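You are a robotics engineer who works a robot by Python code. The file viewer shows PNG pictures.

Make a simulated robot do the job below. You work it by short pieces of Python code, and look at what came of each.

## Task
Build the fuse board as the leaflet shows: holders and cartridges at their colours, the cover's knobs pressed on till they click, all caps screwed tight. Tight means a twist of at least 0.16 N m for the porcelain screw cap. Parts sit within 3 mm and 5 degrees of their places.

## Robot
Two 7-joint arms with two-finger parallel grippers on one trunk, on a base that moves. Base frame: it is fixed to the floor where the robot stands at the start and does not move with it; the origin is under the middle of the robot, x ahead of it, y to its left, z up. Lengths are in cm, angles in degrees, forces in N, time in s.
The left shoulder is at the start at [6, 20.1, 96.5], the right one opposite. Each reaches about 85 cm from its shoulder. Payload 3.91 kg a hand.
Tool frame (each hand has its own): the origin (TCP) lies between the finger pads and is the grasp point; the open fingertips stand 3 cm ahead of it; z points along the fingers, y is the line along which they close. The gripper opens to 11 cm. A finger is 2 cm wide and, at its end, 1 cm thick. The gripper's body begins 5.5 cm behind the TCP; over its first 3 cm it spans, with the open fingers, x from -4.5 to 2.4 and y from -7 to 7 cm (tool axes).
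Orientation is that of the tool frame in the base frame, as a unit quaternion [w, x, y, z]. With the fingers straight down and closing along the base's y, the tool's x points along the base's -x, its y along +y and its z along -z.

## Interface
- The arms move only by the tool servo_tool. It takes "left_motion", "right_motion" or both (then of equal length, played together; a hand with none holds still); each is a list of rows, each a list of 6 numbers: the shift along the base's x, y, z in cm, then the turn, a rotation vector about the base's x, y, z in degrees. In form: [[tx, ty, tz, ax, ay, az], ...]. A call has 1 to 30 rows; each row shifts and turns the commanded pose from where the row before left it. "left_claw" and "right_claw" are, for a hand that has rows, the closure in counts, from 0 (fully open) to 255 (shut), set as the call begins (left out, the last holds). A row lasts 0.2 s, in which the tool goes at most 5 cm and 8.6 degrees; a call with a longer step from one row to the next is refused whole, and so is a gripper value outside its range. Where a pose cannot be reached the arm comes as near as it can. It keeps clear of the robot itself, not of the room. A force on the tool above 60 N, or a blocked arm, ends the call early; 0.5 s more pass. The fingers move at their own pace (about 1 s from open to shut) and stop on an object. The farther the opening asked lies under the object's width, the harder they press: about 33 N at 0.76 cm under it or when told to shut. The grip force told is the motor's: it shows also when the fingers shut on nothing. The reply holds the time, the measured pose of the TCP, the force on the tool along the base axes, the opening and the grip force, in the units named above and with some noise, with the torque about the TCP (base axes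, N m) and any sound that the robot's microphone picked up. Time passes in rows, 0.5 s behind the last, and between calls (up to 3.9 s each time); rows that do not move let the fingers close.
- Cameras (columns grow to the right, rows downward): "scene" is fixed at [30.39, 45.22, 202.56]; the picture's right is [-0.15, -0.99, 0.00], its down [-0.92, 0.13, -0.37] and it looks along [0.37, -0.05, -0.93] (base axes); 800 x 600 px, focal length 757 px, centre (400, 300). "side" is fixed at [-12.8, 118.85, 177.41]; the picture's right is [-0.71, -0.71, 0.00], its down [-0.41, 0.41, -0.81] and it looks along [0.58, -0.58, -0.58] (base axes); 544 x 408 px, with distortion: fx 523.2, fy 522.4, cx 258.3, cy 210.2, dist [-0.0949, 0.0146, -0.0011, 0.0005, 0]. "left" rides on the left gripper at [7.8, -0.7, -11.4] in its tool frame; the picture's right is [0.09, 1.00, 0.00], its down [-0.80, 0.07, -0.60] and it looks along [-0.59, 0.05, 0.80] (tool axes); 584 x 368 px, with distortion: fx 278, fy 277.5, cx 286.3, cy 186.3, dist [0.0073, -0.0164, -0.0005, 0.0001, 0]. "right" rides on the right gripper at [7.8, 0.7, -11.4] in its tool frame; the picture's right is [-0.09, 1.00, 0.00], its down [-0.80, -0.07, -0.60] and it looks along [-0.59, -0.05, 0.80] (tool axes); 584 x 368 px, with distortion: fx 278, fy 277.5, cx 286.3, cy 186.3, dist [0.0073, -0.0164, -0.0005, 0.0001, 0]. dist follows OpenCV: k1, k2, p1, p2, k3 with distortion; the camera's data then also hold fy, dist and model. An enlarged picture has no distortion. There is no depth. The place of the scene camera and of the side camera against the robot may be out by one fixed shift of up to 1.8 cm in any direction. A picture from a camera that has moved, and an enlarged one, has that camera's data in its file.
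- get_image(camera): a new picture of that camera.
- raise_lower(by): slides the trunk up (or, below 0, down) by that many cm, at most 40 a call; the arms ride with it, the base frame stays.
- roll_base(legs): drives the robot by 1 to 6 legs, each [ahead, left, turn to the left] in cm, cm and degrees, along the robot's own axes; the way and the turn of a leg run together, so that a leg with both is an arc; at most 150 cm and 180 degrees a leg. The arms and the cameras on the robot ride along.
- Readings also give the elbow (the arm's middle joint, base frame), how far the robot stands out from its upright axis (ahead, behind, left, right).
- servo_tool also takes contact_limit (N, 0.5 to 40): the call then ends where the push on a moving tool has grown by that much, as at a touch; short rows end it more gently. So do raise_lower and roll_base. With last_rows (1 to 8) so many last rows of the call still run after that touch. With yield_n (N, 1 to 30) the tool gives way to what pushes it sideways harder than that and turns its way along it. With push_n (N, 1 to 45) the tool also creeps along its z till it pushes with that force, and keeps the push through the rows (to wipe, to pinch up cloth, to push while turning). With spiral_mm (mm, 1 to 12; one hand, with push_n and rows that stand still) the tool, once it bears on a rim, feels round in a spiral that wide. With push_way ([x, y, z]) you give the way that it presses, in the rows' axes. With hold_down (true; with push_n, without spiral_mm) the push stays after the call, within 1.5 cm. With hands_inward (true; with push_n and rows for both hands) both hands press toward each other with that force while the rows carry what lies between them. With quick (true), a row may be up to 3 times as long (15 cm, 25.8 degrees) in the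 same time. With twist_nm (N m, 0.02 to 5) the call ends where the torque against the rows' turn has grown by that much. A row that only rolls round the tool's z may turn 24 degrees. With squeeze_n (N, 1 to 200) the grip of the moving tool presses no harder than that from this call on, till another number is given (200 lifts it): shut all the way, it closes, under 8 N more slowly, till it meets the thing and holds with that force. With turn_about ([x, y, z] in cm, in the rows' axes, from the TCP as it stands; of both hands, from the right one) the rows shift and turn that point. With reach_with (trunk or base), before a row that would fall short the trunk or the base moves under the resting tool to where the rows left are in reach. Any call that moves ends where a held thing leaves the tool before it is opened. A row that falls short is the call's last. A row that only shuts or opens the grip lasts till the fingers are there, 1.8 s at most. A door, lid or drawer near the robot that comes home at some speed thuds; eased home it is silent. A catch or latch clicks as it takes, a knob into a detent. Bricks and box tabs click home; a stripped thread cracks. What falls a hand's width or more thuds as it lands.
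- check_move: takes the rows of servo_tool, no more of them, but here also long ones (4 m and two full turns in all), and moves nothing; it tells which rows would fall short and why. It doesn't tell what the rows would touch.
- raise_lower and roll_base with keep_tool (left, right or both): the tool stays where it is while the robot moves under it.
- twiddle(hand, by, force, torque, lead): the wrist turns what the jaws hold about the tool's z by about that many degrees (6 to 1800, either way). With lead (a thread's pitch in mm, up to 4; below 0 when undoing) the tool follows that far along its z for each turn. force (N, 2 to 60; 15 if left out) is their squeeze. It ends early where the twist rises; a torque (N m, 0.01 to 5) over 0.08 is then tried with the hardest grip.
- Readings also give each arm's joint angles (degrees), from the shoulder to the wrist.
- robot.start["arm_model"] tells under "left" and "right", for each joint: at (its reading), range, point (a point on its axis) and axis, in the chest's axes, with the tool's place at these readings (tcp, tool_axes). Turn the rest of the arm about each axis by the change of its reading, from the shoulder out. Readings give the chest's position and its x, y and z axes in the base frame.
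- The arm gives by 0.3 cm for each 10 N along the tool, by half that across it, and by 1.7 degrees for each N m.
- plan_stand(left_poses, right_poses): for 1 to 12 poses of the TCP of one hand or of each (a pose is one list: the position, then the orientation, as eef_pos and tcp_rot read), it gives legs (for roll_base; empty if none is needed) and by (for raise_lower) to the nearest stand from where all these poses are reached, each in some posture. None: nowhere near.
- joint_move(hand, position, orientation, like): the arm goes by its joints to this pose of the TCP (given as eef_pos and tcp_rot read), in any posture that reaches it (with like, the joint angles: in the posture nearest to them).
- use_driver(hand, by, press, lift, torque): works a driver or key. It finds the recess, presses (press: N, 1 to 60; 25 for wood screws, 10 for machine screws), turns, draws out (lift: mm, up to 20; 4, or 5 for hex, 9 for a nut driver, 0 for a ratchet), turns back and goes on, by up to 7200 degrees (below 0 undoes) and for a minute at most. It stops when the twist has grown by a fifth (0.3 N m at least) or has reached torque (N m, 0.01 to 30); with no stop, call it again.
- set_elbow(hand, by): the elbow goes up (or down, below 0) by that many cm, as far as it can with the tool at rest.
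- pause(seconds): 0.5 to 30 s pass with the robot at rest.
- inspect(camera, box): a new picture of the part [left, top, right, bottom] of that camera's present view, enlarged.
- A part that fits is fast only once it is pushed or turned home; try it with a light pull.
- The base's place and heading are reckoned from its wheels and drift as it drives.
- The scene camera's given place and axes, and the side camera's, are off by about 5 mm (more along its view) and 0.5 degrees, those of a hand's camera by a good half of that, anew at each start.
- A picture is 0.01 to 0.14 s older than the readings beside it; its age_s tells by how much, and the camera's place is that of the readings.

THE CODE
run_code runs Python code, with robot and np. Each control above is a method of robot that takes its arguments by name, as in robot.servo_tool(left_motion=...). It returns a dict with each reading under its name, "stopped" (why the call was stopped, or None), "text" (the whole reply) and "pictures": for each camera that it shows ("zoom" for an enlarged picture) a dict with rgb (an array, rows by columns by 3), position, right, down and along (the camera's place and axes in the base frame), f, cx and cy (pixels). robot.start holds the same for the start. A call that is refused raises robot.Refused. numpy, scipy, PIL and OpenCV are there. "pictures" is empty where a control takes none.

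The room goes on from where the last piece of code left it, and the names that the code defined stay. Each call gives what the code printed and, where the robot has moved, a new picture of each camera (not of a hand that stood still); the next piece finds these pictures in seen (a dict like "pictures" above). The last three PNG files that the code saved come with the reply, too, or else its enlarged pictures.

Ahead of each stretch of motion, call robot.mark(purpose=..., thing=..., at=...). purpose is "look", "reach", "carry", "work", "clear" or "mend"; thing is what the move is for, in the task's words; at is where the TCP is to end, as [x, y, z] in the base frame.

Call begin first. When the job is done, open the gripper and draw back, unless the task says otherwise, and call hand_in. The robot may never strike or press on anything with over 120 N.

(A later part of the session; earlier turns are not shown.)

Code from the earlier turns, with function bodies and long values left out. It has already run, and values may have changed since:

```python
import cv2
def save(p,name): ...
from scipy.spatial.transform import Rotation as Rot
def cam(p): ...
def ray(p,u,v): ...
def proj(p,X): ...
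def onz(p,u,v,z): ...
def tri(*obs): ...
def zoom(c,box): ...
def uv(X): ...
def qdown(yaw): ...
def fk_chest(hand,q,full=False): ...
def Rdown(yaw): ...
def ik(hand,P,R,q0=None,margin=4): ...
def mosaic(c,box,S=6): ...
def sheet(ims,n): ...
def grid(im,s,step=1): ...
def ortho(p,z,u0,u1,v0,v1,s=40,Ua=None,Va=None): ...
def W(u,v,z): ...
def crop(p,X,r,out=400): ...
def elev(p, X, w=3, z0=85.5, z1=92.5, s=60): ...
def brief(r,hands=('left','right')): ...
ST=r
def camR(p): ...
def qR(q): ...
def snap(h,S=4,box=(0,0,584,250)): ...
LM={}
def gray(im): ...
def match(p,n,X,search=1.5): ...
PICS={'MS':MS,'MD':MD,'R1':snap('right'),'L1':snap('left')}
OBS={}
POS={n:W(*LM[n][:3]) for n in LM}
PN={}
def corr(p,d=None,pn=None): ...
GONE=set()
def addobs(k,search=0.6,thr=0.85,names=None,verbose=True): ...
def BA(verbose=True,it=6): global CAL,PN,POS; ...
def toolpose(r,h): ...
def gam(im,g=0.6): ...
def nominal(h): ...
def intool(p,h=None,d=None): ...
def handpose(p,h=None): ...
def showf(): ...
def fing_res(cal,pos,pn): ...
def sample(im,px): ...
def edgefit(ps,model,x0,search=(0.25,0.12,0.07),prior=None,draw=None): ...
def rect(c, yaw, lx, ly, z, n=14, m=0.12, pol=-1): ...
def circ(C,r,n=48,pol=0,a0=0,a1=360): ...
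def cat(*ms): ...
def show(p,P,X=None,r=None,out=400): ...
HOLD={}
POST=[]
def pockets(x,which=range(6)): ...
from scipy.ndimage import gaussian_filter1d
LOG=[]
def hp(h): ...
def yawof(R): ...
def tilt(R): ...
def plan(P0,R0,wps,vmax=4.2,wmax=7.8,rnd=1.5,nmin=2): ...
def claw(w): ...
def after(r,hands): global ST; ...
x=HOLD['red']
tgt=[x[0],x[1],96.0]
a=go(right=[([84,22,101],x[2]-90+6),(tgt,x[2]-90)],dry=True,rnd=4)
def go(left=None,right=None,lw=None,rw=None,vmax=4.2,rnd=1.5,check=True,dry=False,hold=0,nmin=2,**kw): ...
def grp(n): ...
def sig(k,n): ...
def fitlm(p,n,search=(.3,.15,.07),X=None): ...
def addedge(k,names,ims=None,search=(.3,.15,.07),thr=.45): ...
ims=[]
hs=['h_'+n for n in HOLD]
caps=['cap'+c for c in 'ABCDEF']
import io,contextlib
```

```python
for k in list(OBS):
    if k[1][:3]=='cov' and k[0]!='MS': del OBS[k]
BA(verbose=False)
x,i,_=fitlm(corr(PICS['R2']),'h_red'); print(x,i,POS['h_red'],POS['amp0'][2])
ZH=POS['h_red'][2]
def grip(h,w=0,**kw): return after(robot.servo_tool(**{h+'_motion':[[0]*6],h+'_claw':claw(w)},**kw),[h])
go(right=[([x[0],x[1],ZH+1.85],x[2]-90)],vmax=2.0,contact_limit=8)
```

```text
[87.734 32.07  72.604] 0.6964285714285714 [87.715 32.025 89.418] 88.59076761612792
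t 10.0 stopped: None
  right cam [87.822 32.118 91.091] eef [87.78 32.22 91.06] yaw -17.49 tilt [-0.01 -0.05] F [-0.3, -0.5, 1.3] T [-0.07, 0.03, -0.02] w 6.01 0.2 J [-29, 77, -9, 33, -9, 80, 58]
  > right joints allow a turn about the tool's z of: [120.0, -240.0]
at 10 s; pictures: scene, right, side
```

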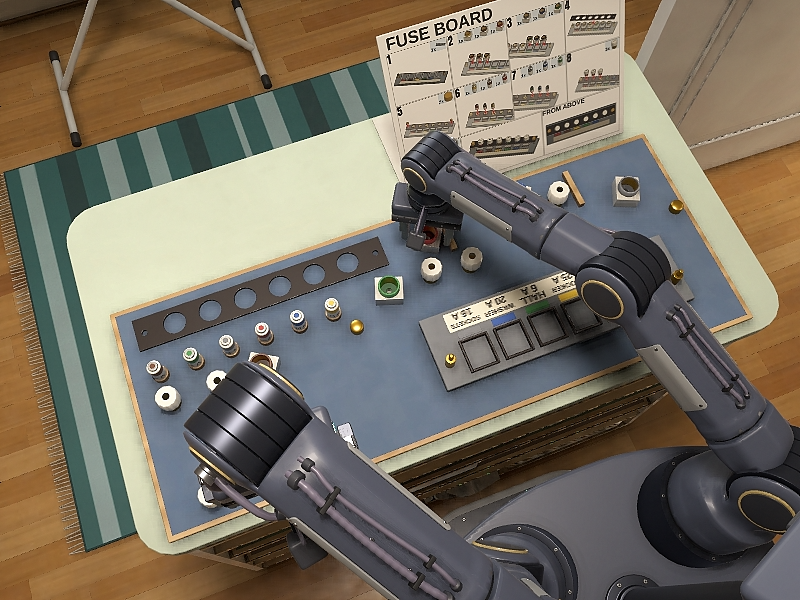

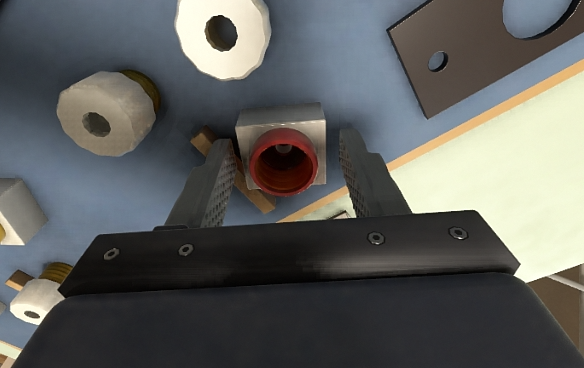

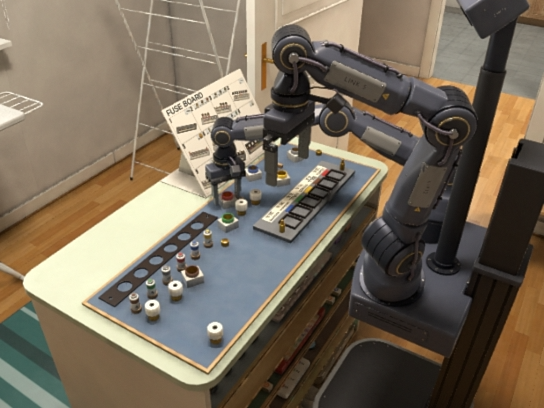

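```python
PICS['R3']=snap('right'); addedge('R3',['h_red','capC','capD'])
grip('right',0)
p=snap('right',4,(200,60,380,230)); q=intool(p)
def held_holder(h,p=None,z0=1.7):
    p=p or snap(h,4,(200,60,380,230)); q=corr(p); P,R=handpose(p,h)
    mod=lambda x: rect(x[:2],x[2],4.59,3.99,x[3])
    X=P+R@[0,0,z0]; x,i=edgefit([q],mod,[X[0],X[1],yawof(R)+90,X[2]],(.35,.15,.07),prior=[1,1,3,.3])
    t=R.T@(np.array([x[0],x[1],x[3]])-P); print('held',t,'dyaw %.2f'%(x[2]-90-yawof(R)),'inl %.2f'%i)
    return t,x[2]-90-yawof(R),show(q,mod(x)[0],r=4,out=500)
t,dy,im=held_holder('right',p); save(im,'a.png')
```

```text
R3 h_red [ 0.025 -0.033] 72.42 inl 0.66
  R3 capC [-0.027  0.007] 0.58 inl 1.00
  R3 capD [-0.041  0.014] 0.58 inl 0.81
t 11.2 stopped: None
  right cam [87.759 32.147 90.97 ] eef [87.74 32.21 91.04] yaw -17.44 tilt [ 0.06 -0.23] F [0.9, -1.5, 2.0] T [-0.14, 0.0, 0.0] w 4.54 32.5 J [-29, 77, -9, 33, -9, 80, 58]
  > right joints allow a turn about the tool's z of: [120.0, -240.0]
held [ 0.071 -0.013  1.742] dyaw -0.05 inl 0.52
at 11 s; pictures: scene, right, side, a.png
```

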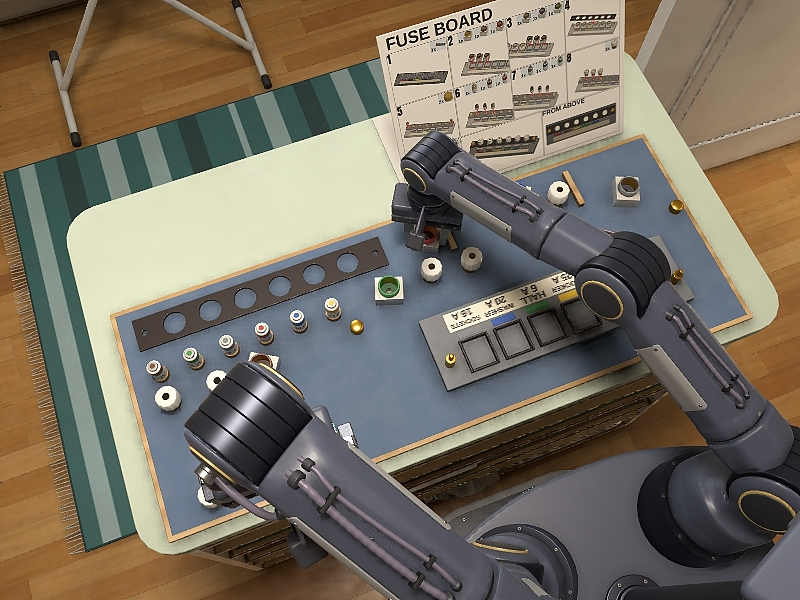

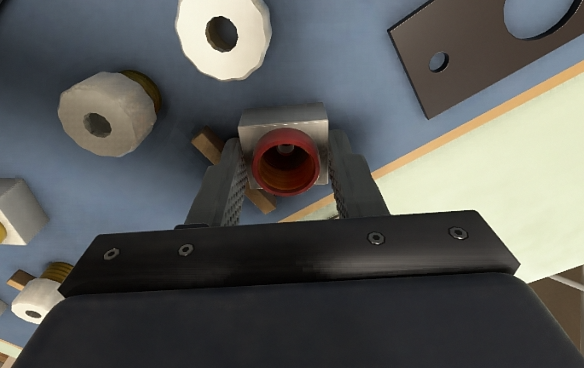

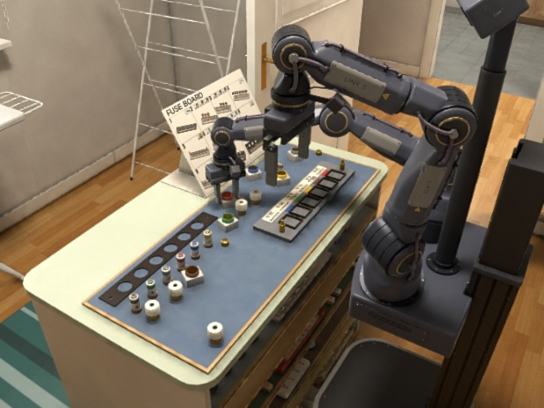

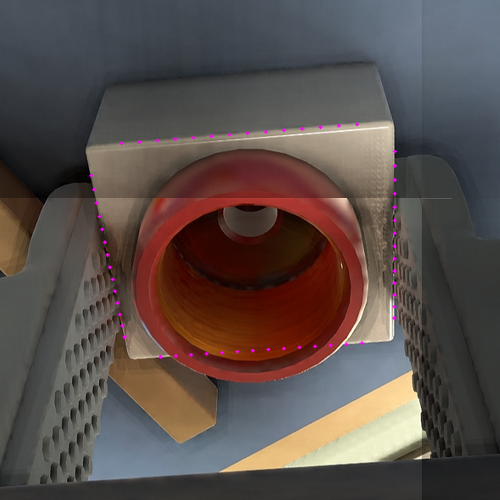

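```python
GONE.add('h_red'); BA(verbose=False)
def plate():
    a,b=POS['post1'],POS['post2']; d=a-b; L=np.linalg.norm(d[:2]); return (a+b)/2,np.degrees(np.arctan2(d[1],d[0]))-90,L
C,PY,L=plate(); print(C,PY,L,POS['amp0'][2],np.linalg.norm(POS['amp0']-POS['amp5'])/5)
ZP=POS['amp0'][2]
cS,cD,cR,cL=[corr(PICS[k],pn=PN.get(k)) for k in('MS','MD','R1','L1')]
# outline of the pocket frames as seen from above: fit on the scene mosaic, the side mosaic and the left view
def pk2(x,which=range(6)):
    a=np.radians(x[2]); ex=np.array([np.cos(a),np.sin(a),0]); ey=np.array([-np.sin(a),np.cos(a),0]); out=[]
    for i in which:
        c=np.r_[x[:2],0]+ey*(i-2.5)*x[3]
        P,N,pol=rect(c,x[2],x[4],x[5],0,pol=1); view=np.array(VIEW['position'])-P; P[:,2]=np.where((view*N).sum(1)>0,ZP,ZP+x[6]); out.append((P,N,pol))
        P,N,pol=rect(c,x[2],x[7],x[8],0,pol=-1,m=.2); view=np.array(VIEW['position'])-P; P[:,2]=np.where((view*N).sum(1)<0,ZP,ZP+x[9]); out.append((P,N,pol))
    return cat(*out)
ims=[]
for VIEW,wh in((cS,range(6)),(cL,range(1,6))):
    x,i=edgefit([VIEW],lambda x:pk2(x,wh),[C[0],C[1],PY,5.96,5.5,4.9,.8,4.7,4.1,.6],(.2,.1,.06),prior=[1,1,1,.1,.2,.2,.05,.2,.2,.1]); print(x,i); ims+=[show(VIEW,pk2(x,[k])[0]) for k in(1,3,5)]
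save(sheet(ims,3),'a.png')
```

```text
[69.775 12.323 91.127] 13.23163490794839 39.906486327064954 88.5992501371714 5.960709991022071
[69.78  12.332 13.199  5.985  5.487  4.889  0.784  4.691  4.089  0.64 ] 1.0
[69.792 12.319 13.231  5.985  5.486  4.907  0.736  4.694  4.064  0.621] 0.6285714285714286
at 11 s; pictures: a.png
```

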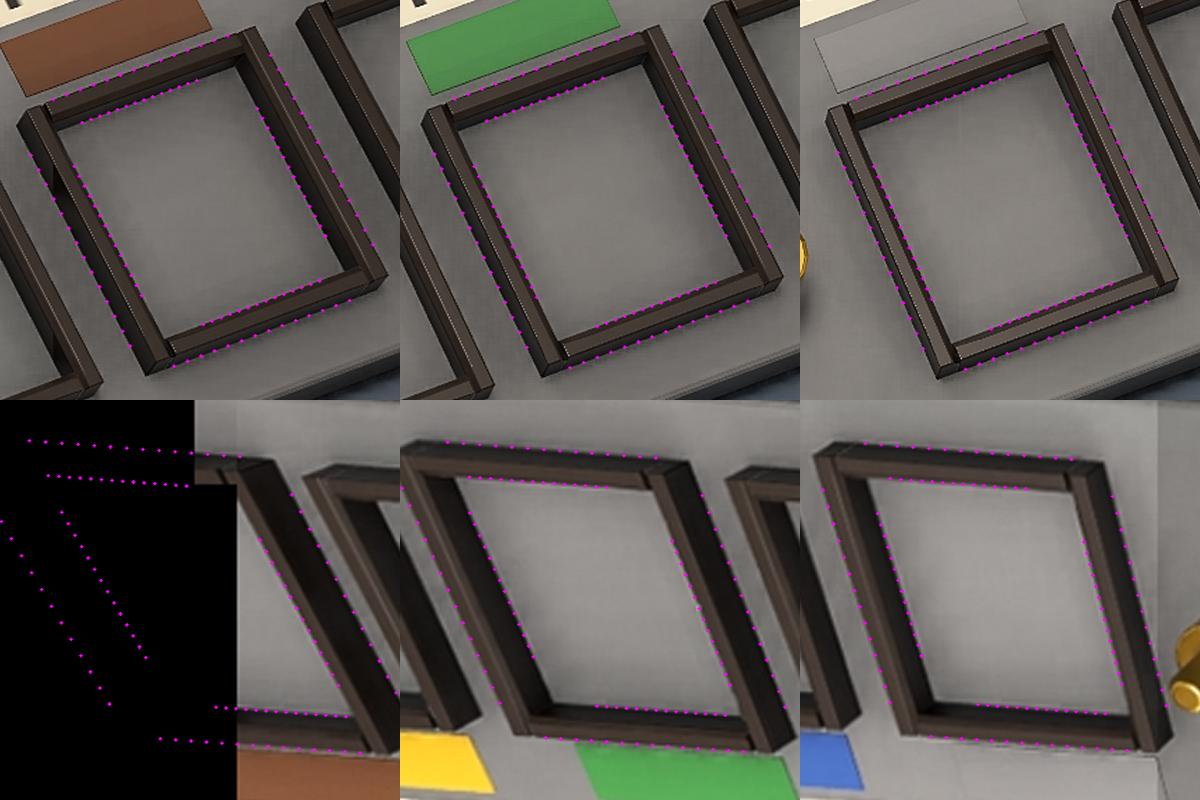

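```python
def slot(i):
    C,PY,L=plate(); a=np.radians(PY); return np.r_[C[:2]+np.array([-np.sin(a),np.cos(a)])*(i-2.5)*6*L/40,0]
SL={n:i for i,n in enumerate(['red','brown','yellow','green','blue','grey'])}
def over(h,n,t,z,dy=0):
    yaw=plate()[1]-90-dy; R=Rdown(yaw); X=slot(SL[n])-R@np.array([t[0],t[1],0]); X[2]=z; return X,yaw
P,R=hp('right'); X,yaw=over('right','red',[0.05,0],94.9)
robot.mark(purpose='carry',thing='red holder',at=[X[0],X[1],92.7])
go(right=[([P[0],P[1],98.5],None),([X[0]+.5,X[1]+1.5,98.5],yaw),(X,yaw)],rnd=1.2)
```

```text
t 14.4 stopped: None
  right cam [73.513 -2.374 95.006] eef [73.52 -2.47 95.02] yaw -76.42 tilt [-0.09  0.24] F [-0.1, -0.5, -1.2] T [0.0, -0.01, -0.02] w 4.54 32.8 J [-27, 21, -32, 112, -12, 49, 93]
  > right joints allow a turn about the tool's z of: [140.0, -290.0]
at 14 s; pictures: scene, right, side
```

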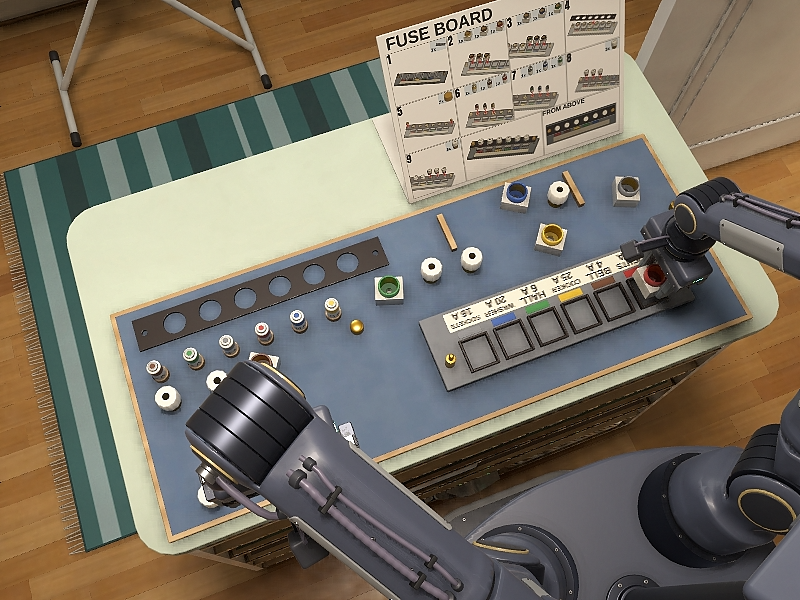

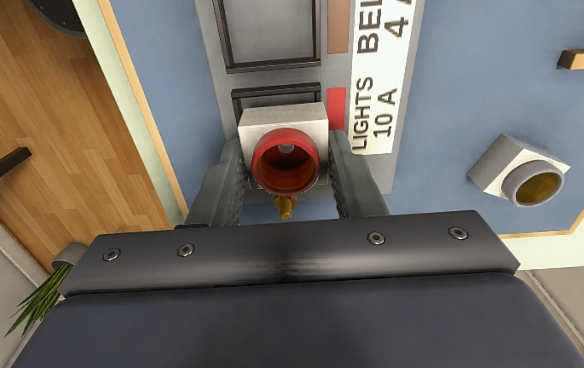

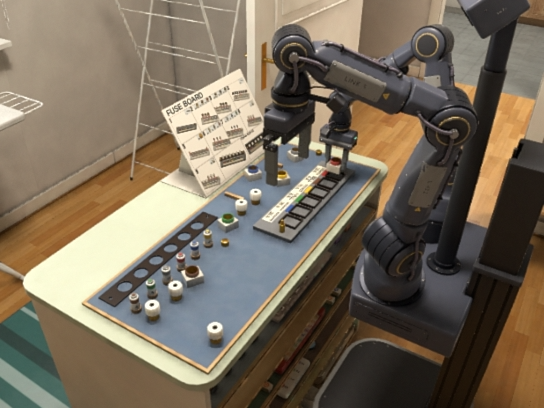

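```python
def mosaic(c,box,S=6):
    P0=robot.get_image(camera=c)['pictures'][c]; H,W_=P0['rgb'].shape[:2]
    w,h=int(W_/S),int(H/S); tiles=[]
    nx=max(1,int(np.ceil((box[2]-box[0]-w)/(w*.75)))+1); ny=max(1,int(np.ceil((box[3]-box[1]-h)/(h*.7)))+1)
    for y in np.linspace(box[1],max(box[1],box[3]-h),ny):
        for x in np.linspace(box[0],max(box[0],box[2]-w),nx):
            x=int(min(x,W_-w)); y=int(min(y,H-h)); tiles.append(zoom(c,[x,y,x+w,y+h]))
    f=P0['f']*S
    ext=np.array([[(0-t['cx'])/t['f'],(0-t['cy'])/t['f'],(t['rgb'].shape[1]-t['cx'])/t['f'],(t['rgb'].shape[0]-t['cy'])/t['f']] for t in tiles])
    x0,y0=ext[:,0].min(),ext[:,1].min(); x1,y1=ext[:,2].max(),ext[:,3].max()
    M=dict(position=tiles[0]['position'],right=tiles[0]['right'],down=tiles[0]['down'],along=tiles[0]['along'],f=f,cx=-x0*f,cy=-y0*f,cam=c)
    sh=(int((y1-y0)*f),int((x1-x0)*f)); out=np.zeros(sh+(3,),np.float32); ws=np.zeros(sh,np.float32)
    for t in tiles:
        s=f/t['f']; A=np.array([[s,0,M['cx']-s*t['cx']],[0,s,M['cy']-s*t['cy']]]); hh,ww=t['rgb'].shape[:2]
        m0=np.outer(np.clip(np.minimum(np.arange(hh),np.arange(hh)[::-1])-1,0,90),np.clip(np.minimum(np.arange(ww),np.arange(ww)[::-1])-1,0,120)).astype(np.float32)
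        m=cv2.warpAffine(m0,A,sh[::-1]); out+=cv2.warpAffine(t['rgb'],A,sh[::-1]).astype(np.float32)*m[...,None]; ws+=m
    M['rgb']=(out/np.maximum(ws,1e-6)[...,None]).astype(np.uint8); return M
def snap(h,S=3.5,box=(70,0,520,225)): return mosaic(h,list(box),S)
def pkm(x,view,which,sides=None):
    a=np.radians(x[2]); ey=np.array([-np.sin(a),np.cos(a),0]); out=[]; zp=POS['amp0'][2]+(x[3] if len(x)>3 else 0); sc=plate()[2]/40
    for i in which:
        c=np.r_[x[:2],0]+ey*(i-which[0])*6*sc
        P,N,pol=rect(c,x[2],5.5*sc,4.9*sc,0,pol=1); vw=np.array(view['position'])-P; P[:,2]=np.where((vw*N).sum(1)>0,zp,zp+.79); out.append((P,N,pol))
        P,N,pol=rect(c,x[2],4.7*sc,4.1*sc,0,pol=-1,m=.2); vw=np.array(view['position'])-P; P[:,2]=np.where((vw*N).sum(1)<0,zp,zp+.64); out.append((P,N,pol))
    return cat(*out)
PICS['R4']=p=snap('right'); addobs('R4',0.5,names=[n for n in LM if n[:3] in('amp','txt')]); addedge('R4',['h_grey'])
q=corr(p); s0=slot(0); x,i=edgefit([q],lambda x:pkm(x,q,[0,1]),[s0[0],s0[1],plate()[1],0],(.3,.15,.07),prior=[1,1,2,.2]); print(s0,x,i)
t,dy,im=held_holder('right',p); save(np.hstack([im,show(q,pkm(x,q,[0,1])[0],r=7,out=500)]),'a.png')
BA()
```

```text
R4 amp5 0.98(-0.18,-0.06); txt5 0.97(-0.18,-0.05)
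  R4 h_grey [-0.206 -0.086] 169.37 inl 0.39
[73.2   -2.245  0.   ] [73.021 -2.331 12.996  0.036] 0.45535714285714285
held [ 0.067 -0.016  1.756] dyaw 0.09 inl 0.68
cost 43.7 211 3
scene [ 0.271 -0.755 -0.297  0.288  0.032 -0.493] sd [0.16 0.21 0.13 0.1  0.07 0.05]
side [ 0.317 -0.959  0.403  0.134 -0.244 -0.197] sd [0.17 0.17 0.16 0.05 0.06 0.06]
left [ 0.09   0.103  0.283 -0.015 -0.101  0.058] sd [0.02 0.07 0.1  0.08 0.05 0.05]
right [-0.     0.013  0.072  0.122 -0.006  0.114] sd [0.02 0.07 0.1  0.08 0.06 0.05]
MS 38 rms 0.007 max 0.026 
MD 31 rms 0.012 max 0.050 
R1 19 rms 0.005 max 0.014 [ 0.    -0.004  0.016 -0.005 -0.021  0.025]
L1 23 rms 0.006 max 0.028 [ 0.041  0.01  -0.016 -0.003  0.019  0.011]
R2 4 rms 0.009 max 0.016 [-0.068 -0.005 -0.008  0.004 -0.028 -0.021]
R3 3 rms 0.018 max 0.039 [-0.02  -0.011  0.009  0.009 -0.005 -0.012]
R4 2 rms 0.006 max 0.009 [ 0.059 -0.019 -0.022  0.014  0.037  0.006]
amp0 [77.287 11.783 88.564] [0.03 0.02 0.12]
amp5 [ 77.568 -18.034  88.564] [0.03 0.03 0.12]
capA [80.211 59.413 91.004] [0.05 0.04 0.13]
capE [ 92.01  -12.02   91.026] [0.03 0.03 0.12]
cgreen [85.282 54.192 91.902] [0.07 0.05 0.14]
cov1 [93.416 60.975 86.5  ] [ 5.67  4.26 14.14]
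mat1 [60.511 64.376 86.789] [0.06 0.06 0.13]
at 14 s; pictures: a.png
```

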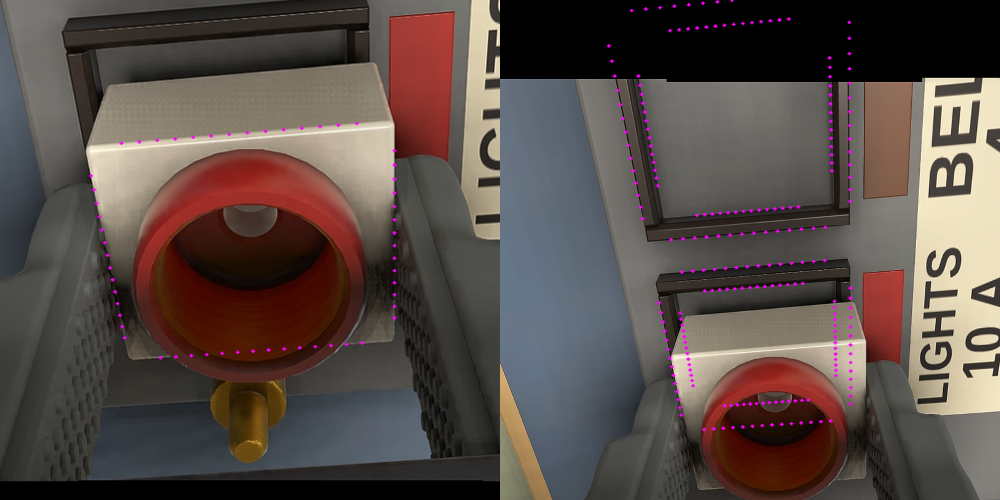

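```python
def insert_holder(h,x,t,dy,extra=0.3):
    yaw=x[2]-90-dy; R=Rdown(yaw); X=np.array([x[0],x[1],0])-R@np.array([t[0],t[1],0]); zs=POS['amp0'][2]+x[3]+2.45+t[2]
    print('target',X,zs,yaw)
    return go(**{h:[([X[0],X[1],zs+1.3],yaw),([X[0],X[1],zs-extra],yaw)]},vmax=.5,rnd=.15,contact_limit=6)
insert_holder('right',x,t,dy)
save(zoom('right',[200,60,380,220]),'a.png')
```

```text
target [73.052 -2.393  0.   ] 92.80592765942247 -77.089882133823
t 16.1 stopped: stopped in row 6 (right hand): the force on the tool changed by as much as was asked; the commanded pose now lies on the row's line, as far along as the tool got
  right cam [72.755 -2.424 93.666] eef [72.92 -2.41 93.53] yaw -77.37 tilt [ 0.32 -0.37] F [0.1, 0.1, -0.8] T [0.0, -0.01, -0.01] w 4.54 33.3 J [-27, 22, -33, 115, -12, 46, 95]
  > right joints allow a turn about the tool's z of: [140.0, -290.0]
  > stopped in row 6 (right hand): the force on the tool changed by as much as was asked; the commanded pose now lies on the row's line, as far along as the tool got
at 16 s; pictures: scene, right, side, a.png
```

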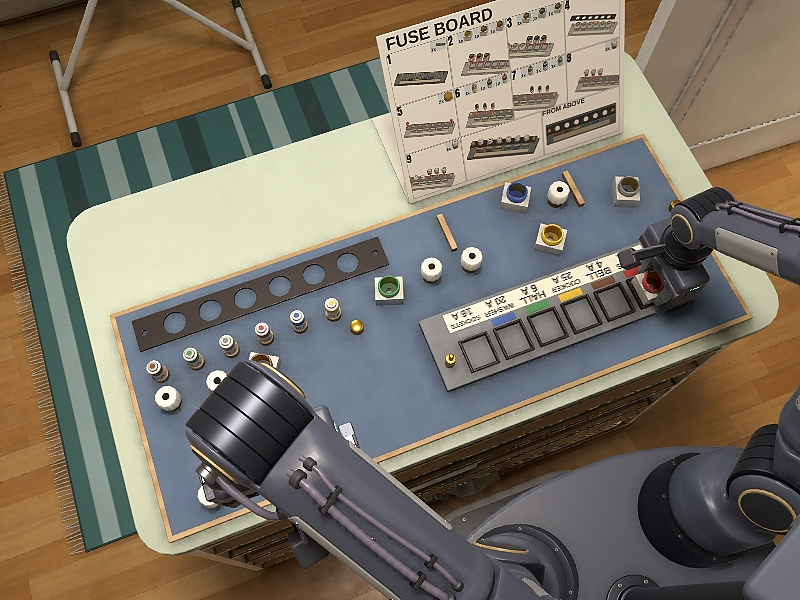

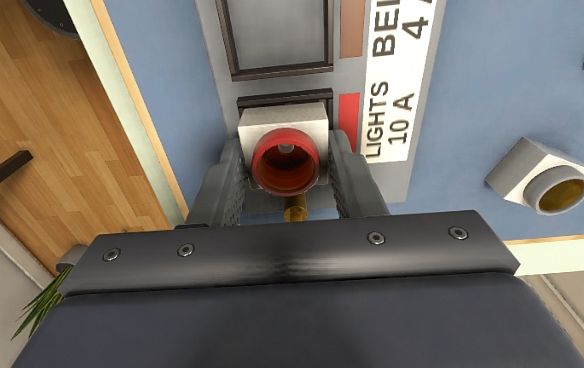

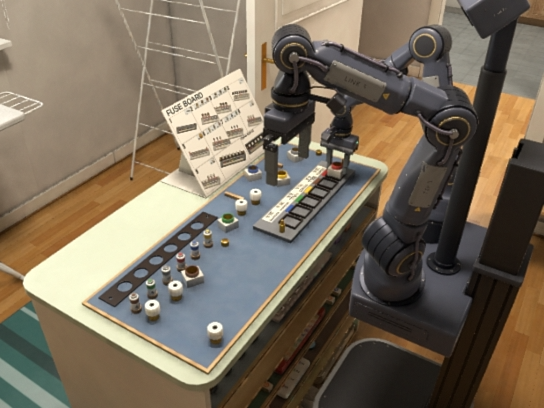

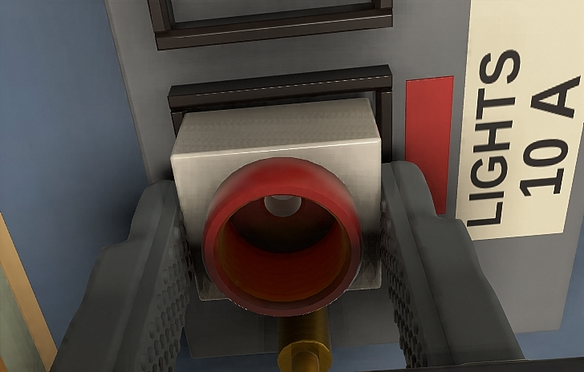

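```python
def meas_pocket(h,i,others=(1,),p=None,draw=True):
    p=p or snap(h); q=corr(p); s0=slot(i); wh=[i]+[i+o for o in others]
    x,inl=edgefit([q],lambda x:pkm(x,q,wh),[s0[0],s0[1],plate()[1],0],(.3,.15,.07),prior=[1,1,2,.2]); print('slot',s0[:2],'seen',x,'inl %.2f'%inl)
    t,dy,im=held_holder(h,p); P,R=handpose(p,h); hc=P+R@(t+[0,0,2.45]); print('holder foot',hc,'minus pocket',hc[:2]-x[:2],'dyaw %.2f'%(yawof(R)+90+dy-x[2]),'tilt',tilt(R))
    if draw: save(np.hstack([im,show(q,pkm(x,q,wh)[0],r=7,out=500)]),'a.png')
    return x,t,dy,p
x,t,dy,p=meas_pocket('right',0)
print(robot.get_image(camera='right')['pictures']['right']['age_s'])
for l in LOG: print(l[1],l[3],tilt(l[2]),tilt(l[4]),l[6])
```

```text
slot [73.117 -2.273] seen [72.881 -2.314 13.069  0.06 ] inl 0.46
held [ 0.091 -0.017  1.775] dyaw -0.16 inl 0.64
holder foot [72.742 -2.366 89.441] minus pocket [-0.139 -0.051] dyaw -0.60 tilt [ 0.316 -0.371]
0.034
[87.347 31.918 96.209] [87.42 31.85 96.24] [0.086 0.04 ] [0. 0.] [28.98, 12.15, 104.56]
[87.822 32.118 91.091] [87.78 32.22 91.06] [-0.015 -0.049] [0. 0.] [28.98, 12.15, 104.56]
[87.759 32.147 90.97 ] [87.74 32.21 91.04] [ 0.06  -0.232] [ 0.078 -0.244] [28.98, 12.13, 104.56]
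[73.513 -2.374 95.006] [73.52 -2.47 95.02] [-0.089  0.241] [-0.109  0.232] [28.9, 11.91, 104.63]
[72.755 -2.424 93.666] [72.92 -2.41 93.53] [ 0.316 -0.371] [ 0.376 -0.447] [28.91, 11.91, 104.62]
at 16 s; pictures: a.png
```

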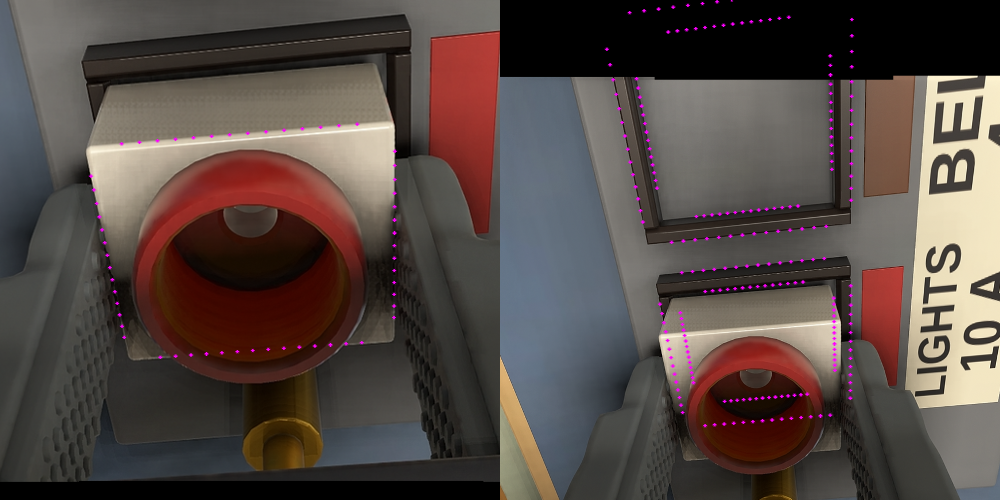

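```python
def rel(h,rows,w=None,**kw):
    a={h+'_motion':[list(map(float,r))+[0]*(6-len(r)) for r in rows]}
    if w is not None: a[h+'_claw']=claw(w)
    return after(robot.servo_tool(**a,**kw),[h])
rel('right',[[.14,.05,0,0,0,.6],[0,0,-.2],[0,0,-.3],[0,0,-.3],[0,0,-.2],[0,0,-.15],[0,0,0],[0,0,0]],contact_limit=12)
x,t,dy,p=meas_pocket('right',0)
```

```text
t 17.9 stopped: None
  right cam [72.99  -2.28  92.849] eef [73.21 -2.41 92.66] yaw -76.95 tilt [ 0.11 -0.34] F [1.0, -3.3, 7.9] T [0.01, 0.18, -0.03] w 4.54 33.0 J [-26, 24, -32, 114, -11, 44, 94]
  > right joints allow a turn about the tool's z of: [140.0, -290.0]
slot [73.117 -2.273] seen [72.966 -2.246 13.035  0.029] inl 0.47
held [ 0.096 -0.015  1.758] dyaw -0.10 inl 0.61
holder foot [72.962 -2.216 88.64 ] minus pocket [-0.004  0.03 ] dyaw -0.08 tilt [ 0.106 -0.345]
at 18 s; pictures: scene, right, side, a.png
```

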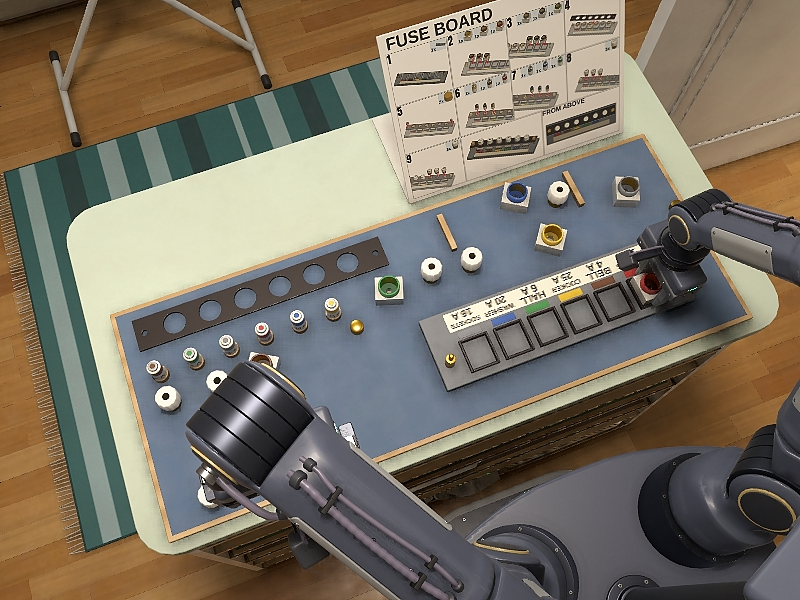

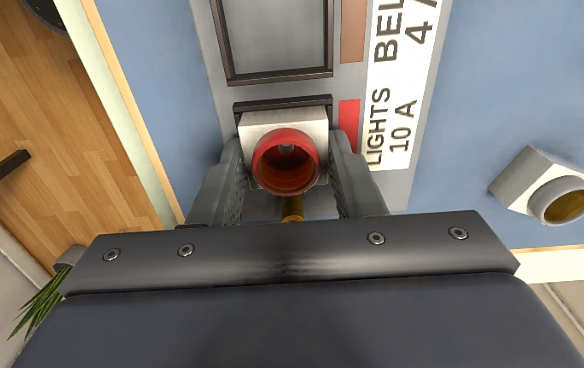

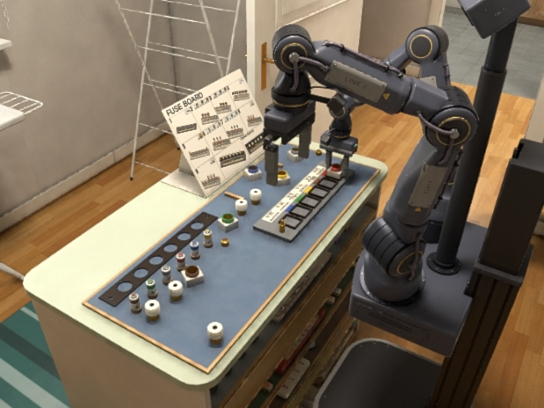

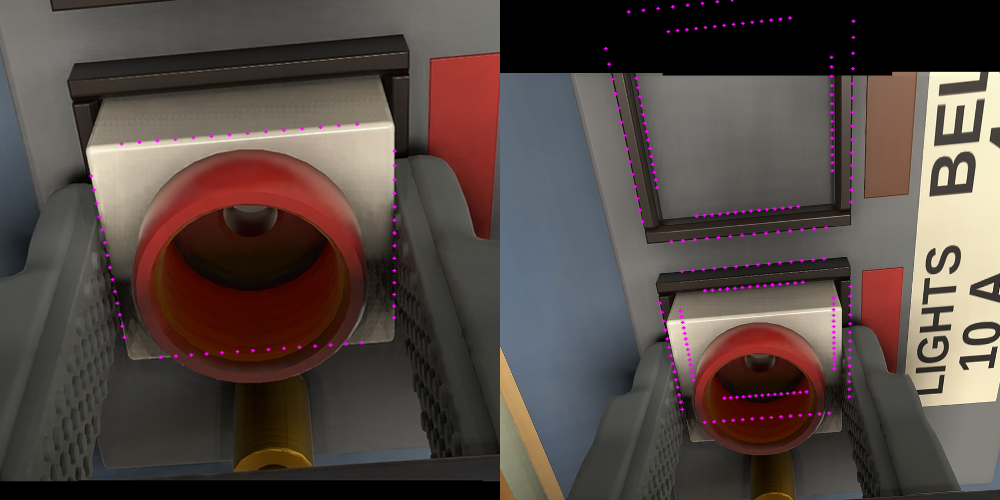

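```python
PICS['R5']=p; addobs('R5',0.5,names=[n for n in LM if n[:3] in('amp','txt')])
EST={'right':[np.array([73.08,-2.28,92.5]),Rdown(-76.85)],'left':list(hp('left'))}
EST['left'][0]=(EST['left'][0]+np.array(ST['left_eef_pos']))/2
import re
def after(r,hands,rows=None):
    global ST
    ST=r; print('t',r['t'],'stopped:',r['stopped'] and r['stopped'][:90])
    for h in hands:
        P,R=hp(h); Pe,Re=toolpose(r,h); F=np.array(r[h+'_wrist_force']); M=(P+Pe)/2-F*[.015,.015,.03]
        E,RE=EST[h]; E=E.copy()
        if rows is not None and h in rows:
            rw=np.array(rows[h]); n=len(rw)
            if r['stopped']:
                m=re.search(r'row (\d+)',r['stopped']); n=int(m.group(1)) if m else n
            for a in rw[:n]: E=E+a[:3]; RE=Rot.from_rotvec(a[3:],degrees=True).as_matrix()@RE
            err=M-E
            if r['stopped']:
                E[2]=M[2]
                if np.linalg.norm(err[:2])>.35: E=M
                if abs(yawof(R)-yawof(RE))>.7: RE=Rot.from_euler('z',yawof(R)-yawof(RE),degrees=True).as_matrix()@RE
            elif np.linalg.norm(F)<3:
                E=E+(0.3 if np.linalg.norm(err)<.45 else .8)*err; RE=Rot.from_rotvec(0.2*Rot.from_matrix(R@RE.T).as_rotvec()).as_matrix()@RE
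        else: err=M-E; E=M; RE=R
        EST[h]=[E,RE]
        print(' ',h,'at',(P+Pe)/2,'err',err.round(2),'yaw %.2f'%yawof(R),'tilt',tilt(R).round(2),'F',r[h+'_wrist_force'],'T',r[h+'_torque'],'w',r[h+'_grip_width'],r[h+'_grasp_force'],'J',[round(a) for a in r[h+'_joint angles']])
    for l in r['text'].split('\n'):
        if not l.startswith(('t:','left_','right_','trunk','robot x','stands','chest','stopped in','right joints','left joints')): print('  >',l)
    return r
def go(left=None,right=None,lw=None,rw=None,vmax=4.2,rnd=1.5,check=True,dry=False,hold=0,nmin=2,delay=None,**kw):
    M={}
    for h,w in(('left',left),('right',right)):
        if w is not None:
            M[h]=plan(*EST[h],w,vmax=vmax,rnd=rnd,nmin=nmin)
            if delay and h in delay: M[h]=np.vstack([np.zeros((delay[h],6)),M[h]])
    n=max(len(m) for m in M.values())+hold; M={h:np.vstack([m,np.zeros((n-len(m),6))]).round(4) for h,m in M.items()}; a={h+'_motion':m.tolist() for h,m in M.items()}
    if check or dry:
        c=robot.check_move(**a)['text']
        if dry or 'every row is in reach' not in c:
            print('check:',c,n)
            if dry: return a
            raise RuntimeError('not moved')
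    if lw is not None: a['left_claw']=claw(lw)
    if rw is not None: a['right_claw']=claw(rw)
    return after(robot.servo_tool(**a,**kw),list(M),M)
def rel(h,rows,w=None,**kw):
    rows=[list(map(float,r))+[0]*(6-len(r)) for r in rows]; a={h+'_motion':rows}
    if w is not None: a[h+'_claw']=claw(w)
    return after(robot.servo_tool(**a,**kw),[h],{h:rows})
def grip(h,w=0,**kw): return rel(h,[[0]*6],w,**kw)
def hold_pose(n,alt=0):
    X=POS['h_'+n].copy(); X[2]+=1.8; return X,HOLD[n][2]-90+alt
def up(h,z): P=EST[h][0]; return ([P[0],P[1],z],None)
def above(X,z): return [X[0],X[1],z]
robot.mark(purpose='clear',thing='red holder',at=above(EST['right'][0],98))
grip('right',6.0)
X,yaw=hold_pose('yellow'); robot.mark(purpose='reach',thing='yellow holder',at=list(X))
go(right=[up('right',98),(above(X,97),yaw),(X,yaw)],rnd=1.2,hold=1)
save(zoom('right',[200,60,380,220]),'a.png')
```

```text
R5 amp5 0.98(-0.12,0.04); txt5 0.96(-0.12,0.04)
t 19.3 stopped: None
  right at [73.179 -2.3   92.786] err [ 0.1  -0.02  0.3 ] yaw -76.89 tilt [-0.09 -0.4 ] F [-0.2, -0.3, -0.5] T [-0.04, 0.02, -0.01] w 6.03 0.1 J [-26, 24, -32, 114, -11, 44, 94]
t 22.0 stopped: None
  right at [84.482 11.303 91.007] err [-0.08 -0.02 -0.17] yaw -23.81 tilt [0.21 0.03] F [1.2, 0.4, 0.2] T [0.03, -0.06, -0.01] w 6.03 0.1 J [-20, 47, -15, 82, -11, 56, 53]
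at 22 s; pictures: scene, right, side, a.png
```

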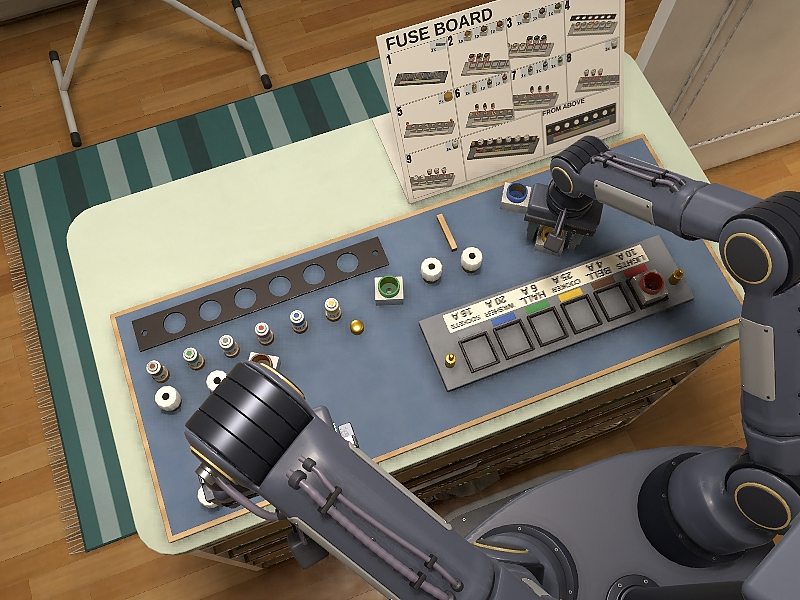

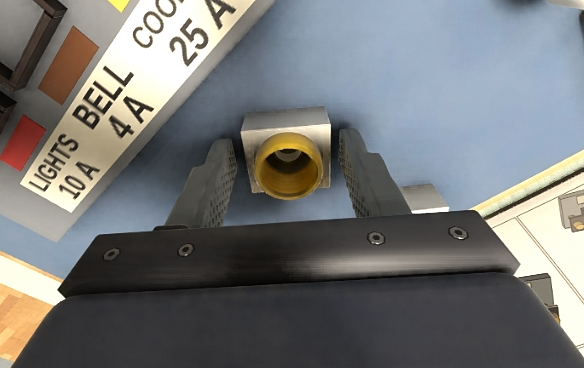

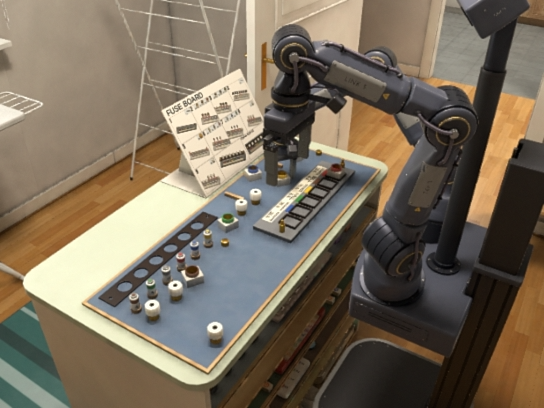

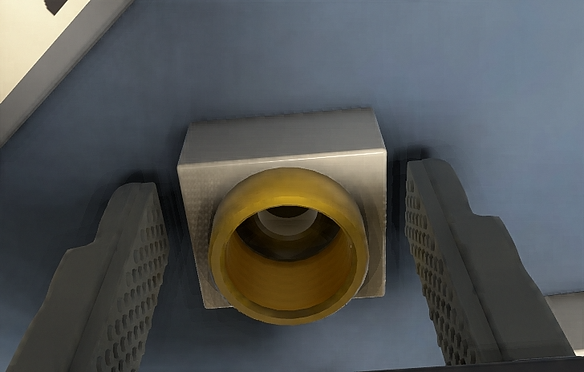

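```python
LBL=[n for n in LM if n[:3] in('amp','txt')]
PICS['R6']=snap('right'); addobs('R6',0.5,names=LBL); addedge('R6',['h_yellow']); GONE.add('h_yellow')
def carry_holder(h,n,zc=98.3,**kw):
    grip(h,0); t,dy,im=held_holder(h,zoom(h,[205,80,365,215])|{'cam':h})
    X,yaw=over(h,n,t,POS['amp0'][2]+2.45+t[2]+1.5); robot.mark(purpose='carry',thing=n+' holder',at=above(X,X[2]-1.5))
    go(**{h:[up(h,zc),(above(X,zc),yaw),(X,yaw)]},rnd=1.2,hold=1,**kw)
    return meas_pocket(h,SL[n],(1,) if SL[n]<5 else ())
x,t,dy,p=carry_holder('right','yellow')
```

```text
R6 amp4 0.96(0.12,0.04); txt4 0.96(0.13,0.04)
  R6 h_yellow [0.094 0.043] 65.95 inl 0.80
t 23.1 stopped: None
  right at [84.395 11.279 90.897] err [-0.12 -0.02 -0.23] yaw -23.90 tilt [-0.08 -0.05] F [0.1, -0.6, 0.3] T [0.0, -0.02, 0.02] w 4.53 33.4 J [-20, 47, -15, 82, -11, 56, 53]
held [-0.054 -0.019  1.636] dyaw -0.27 inl 0.61
t 25.7 stopped: None
  right at [70.305  9.558 94.342] err [-0.08  0.1   0.22] yaw -76.82 tilt [ 0.22 -0.07] F [-0.7, 0.5, -1.0] T [0.0, 0.04, 0.0] w 4.53 32.6 J [-42, 30, -29, 112, -8, 47, 111]
slot [70.39   9.389] seen [70.236  9.452 12.97  -0.06 ] inl 0.46
held [-0.037 -0.011  1.609] dyaw -0.22 inl 0.64
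holder foot [70.263  9.543 90.205] minus pocket [0.028 0.09 ] dyaw -0.01 tilt [ 0.217 -0.071]
at 26 s; pictures: scene, right, side, a.png
```

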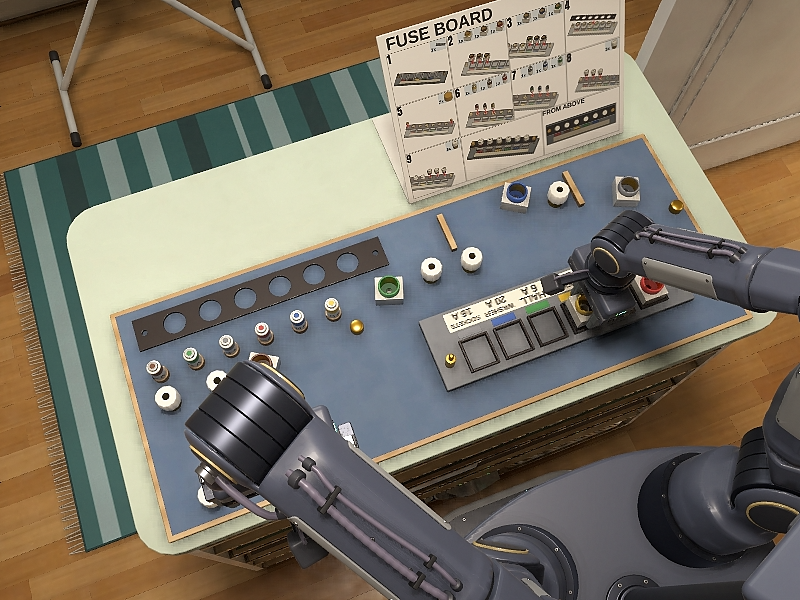

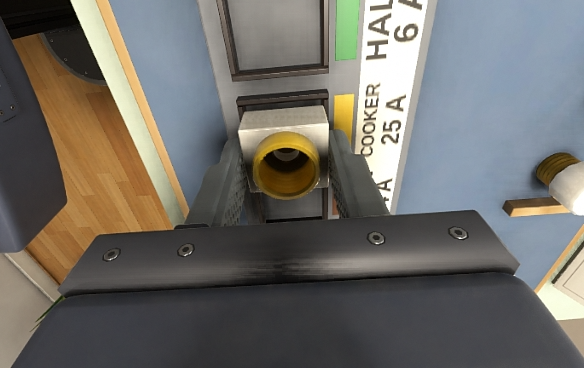

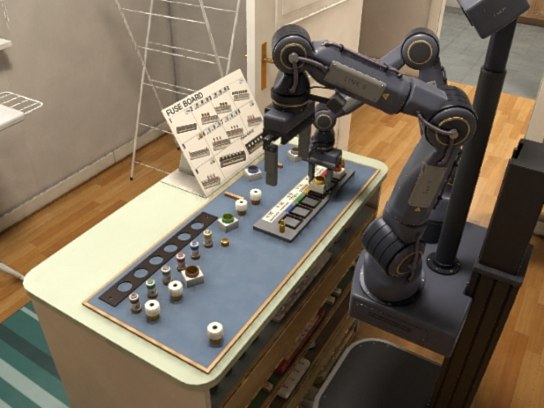

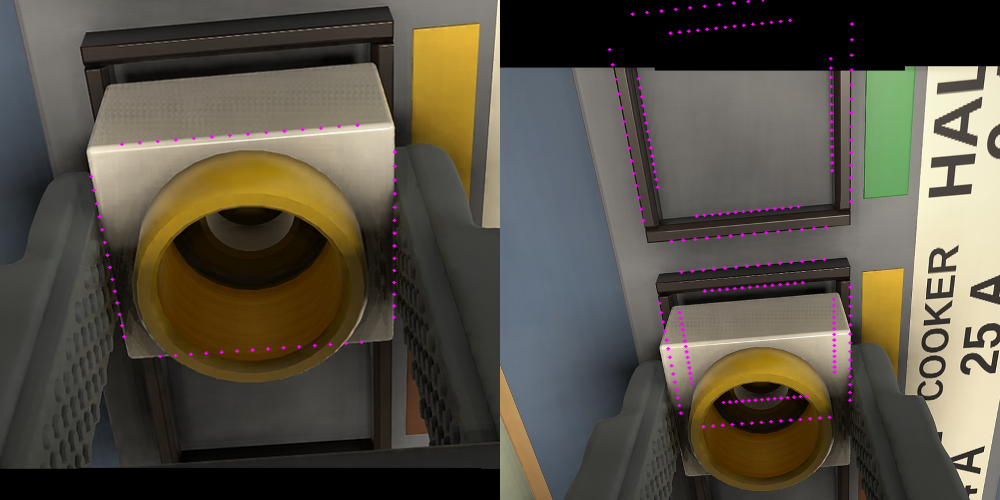

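```python
def lower_holder(h,x,t,dy,p,k=.8,extra=.15):
    P,R=handpose(p,h); hc=P+R@(t+[0,0,2.45]); d=(x[:2]-hc[:2])*k; dz=hc[2]-(POS['amp0'][2]+x[3])+extra; a=x[2]-(yawof(R)+90+dy)
    n=int(np.ceil((dz-.3)/.42)); rows=[[d[0],d[1],-.3,0,0,a]]+[[0,0,-(dz-.3)/n]]*n+[[0,0,0]]
    return rel(h,rows,contact_limit=12)
PICS['R7']=p; addobs('R7',0.5,names=LBL)
lower_holder('right',x,t,dy,p)
x,t,dy,p=meas_pocket('right',2)
```

```text
R7 amp3 0.98(-0.17,0.10)
t 27.1 stopped: None
  right at [70.403  9.33  92.65 ] err [ 0.04 -0.05  0.04] yaw -76.52 tilt [ 0.09 -0.13] F [0.8, -1.9, 8.0] T [-0.04, 0.13, 0.01] w 4.53 32.6 J [-41, 32, -28, 113, -7, 44, 110]
slot [70.39   9.389] seen [70.328  9.365 13.109 -0.088] inl 0.47
held [-0.045 -0.012  1.621] dyaw -0.19 inl 0.57
holder foot [70.39   9.335 88.529] minus pocket [ 0.062 -0.03 ] dyaw 0.18 tilt [ 0.093 -0.128]
at 27 s; pictures: scene, right, side, a.png
```

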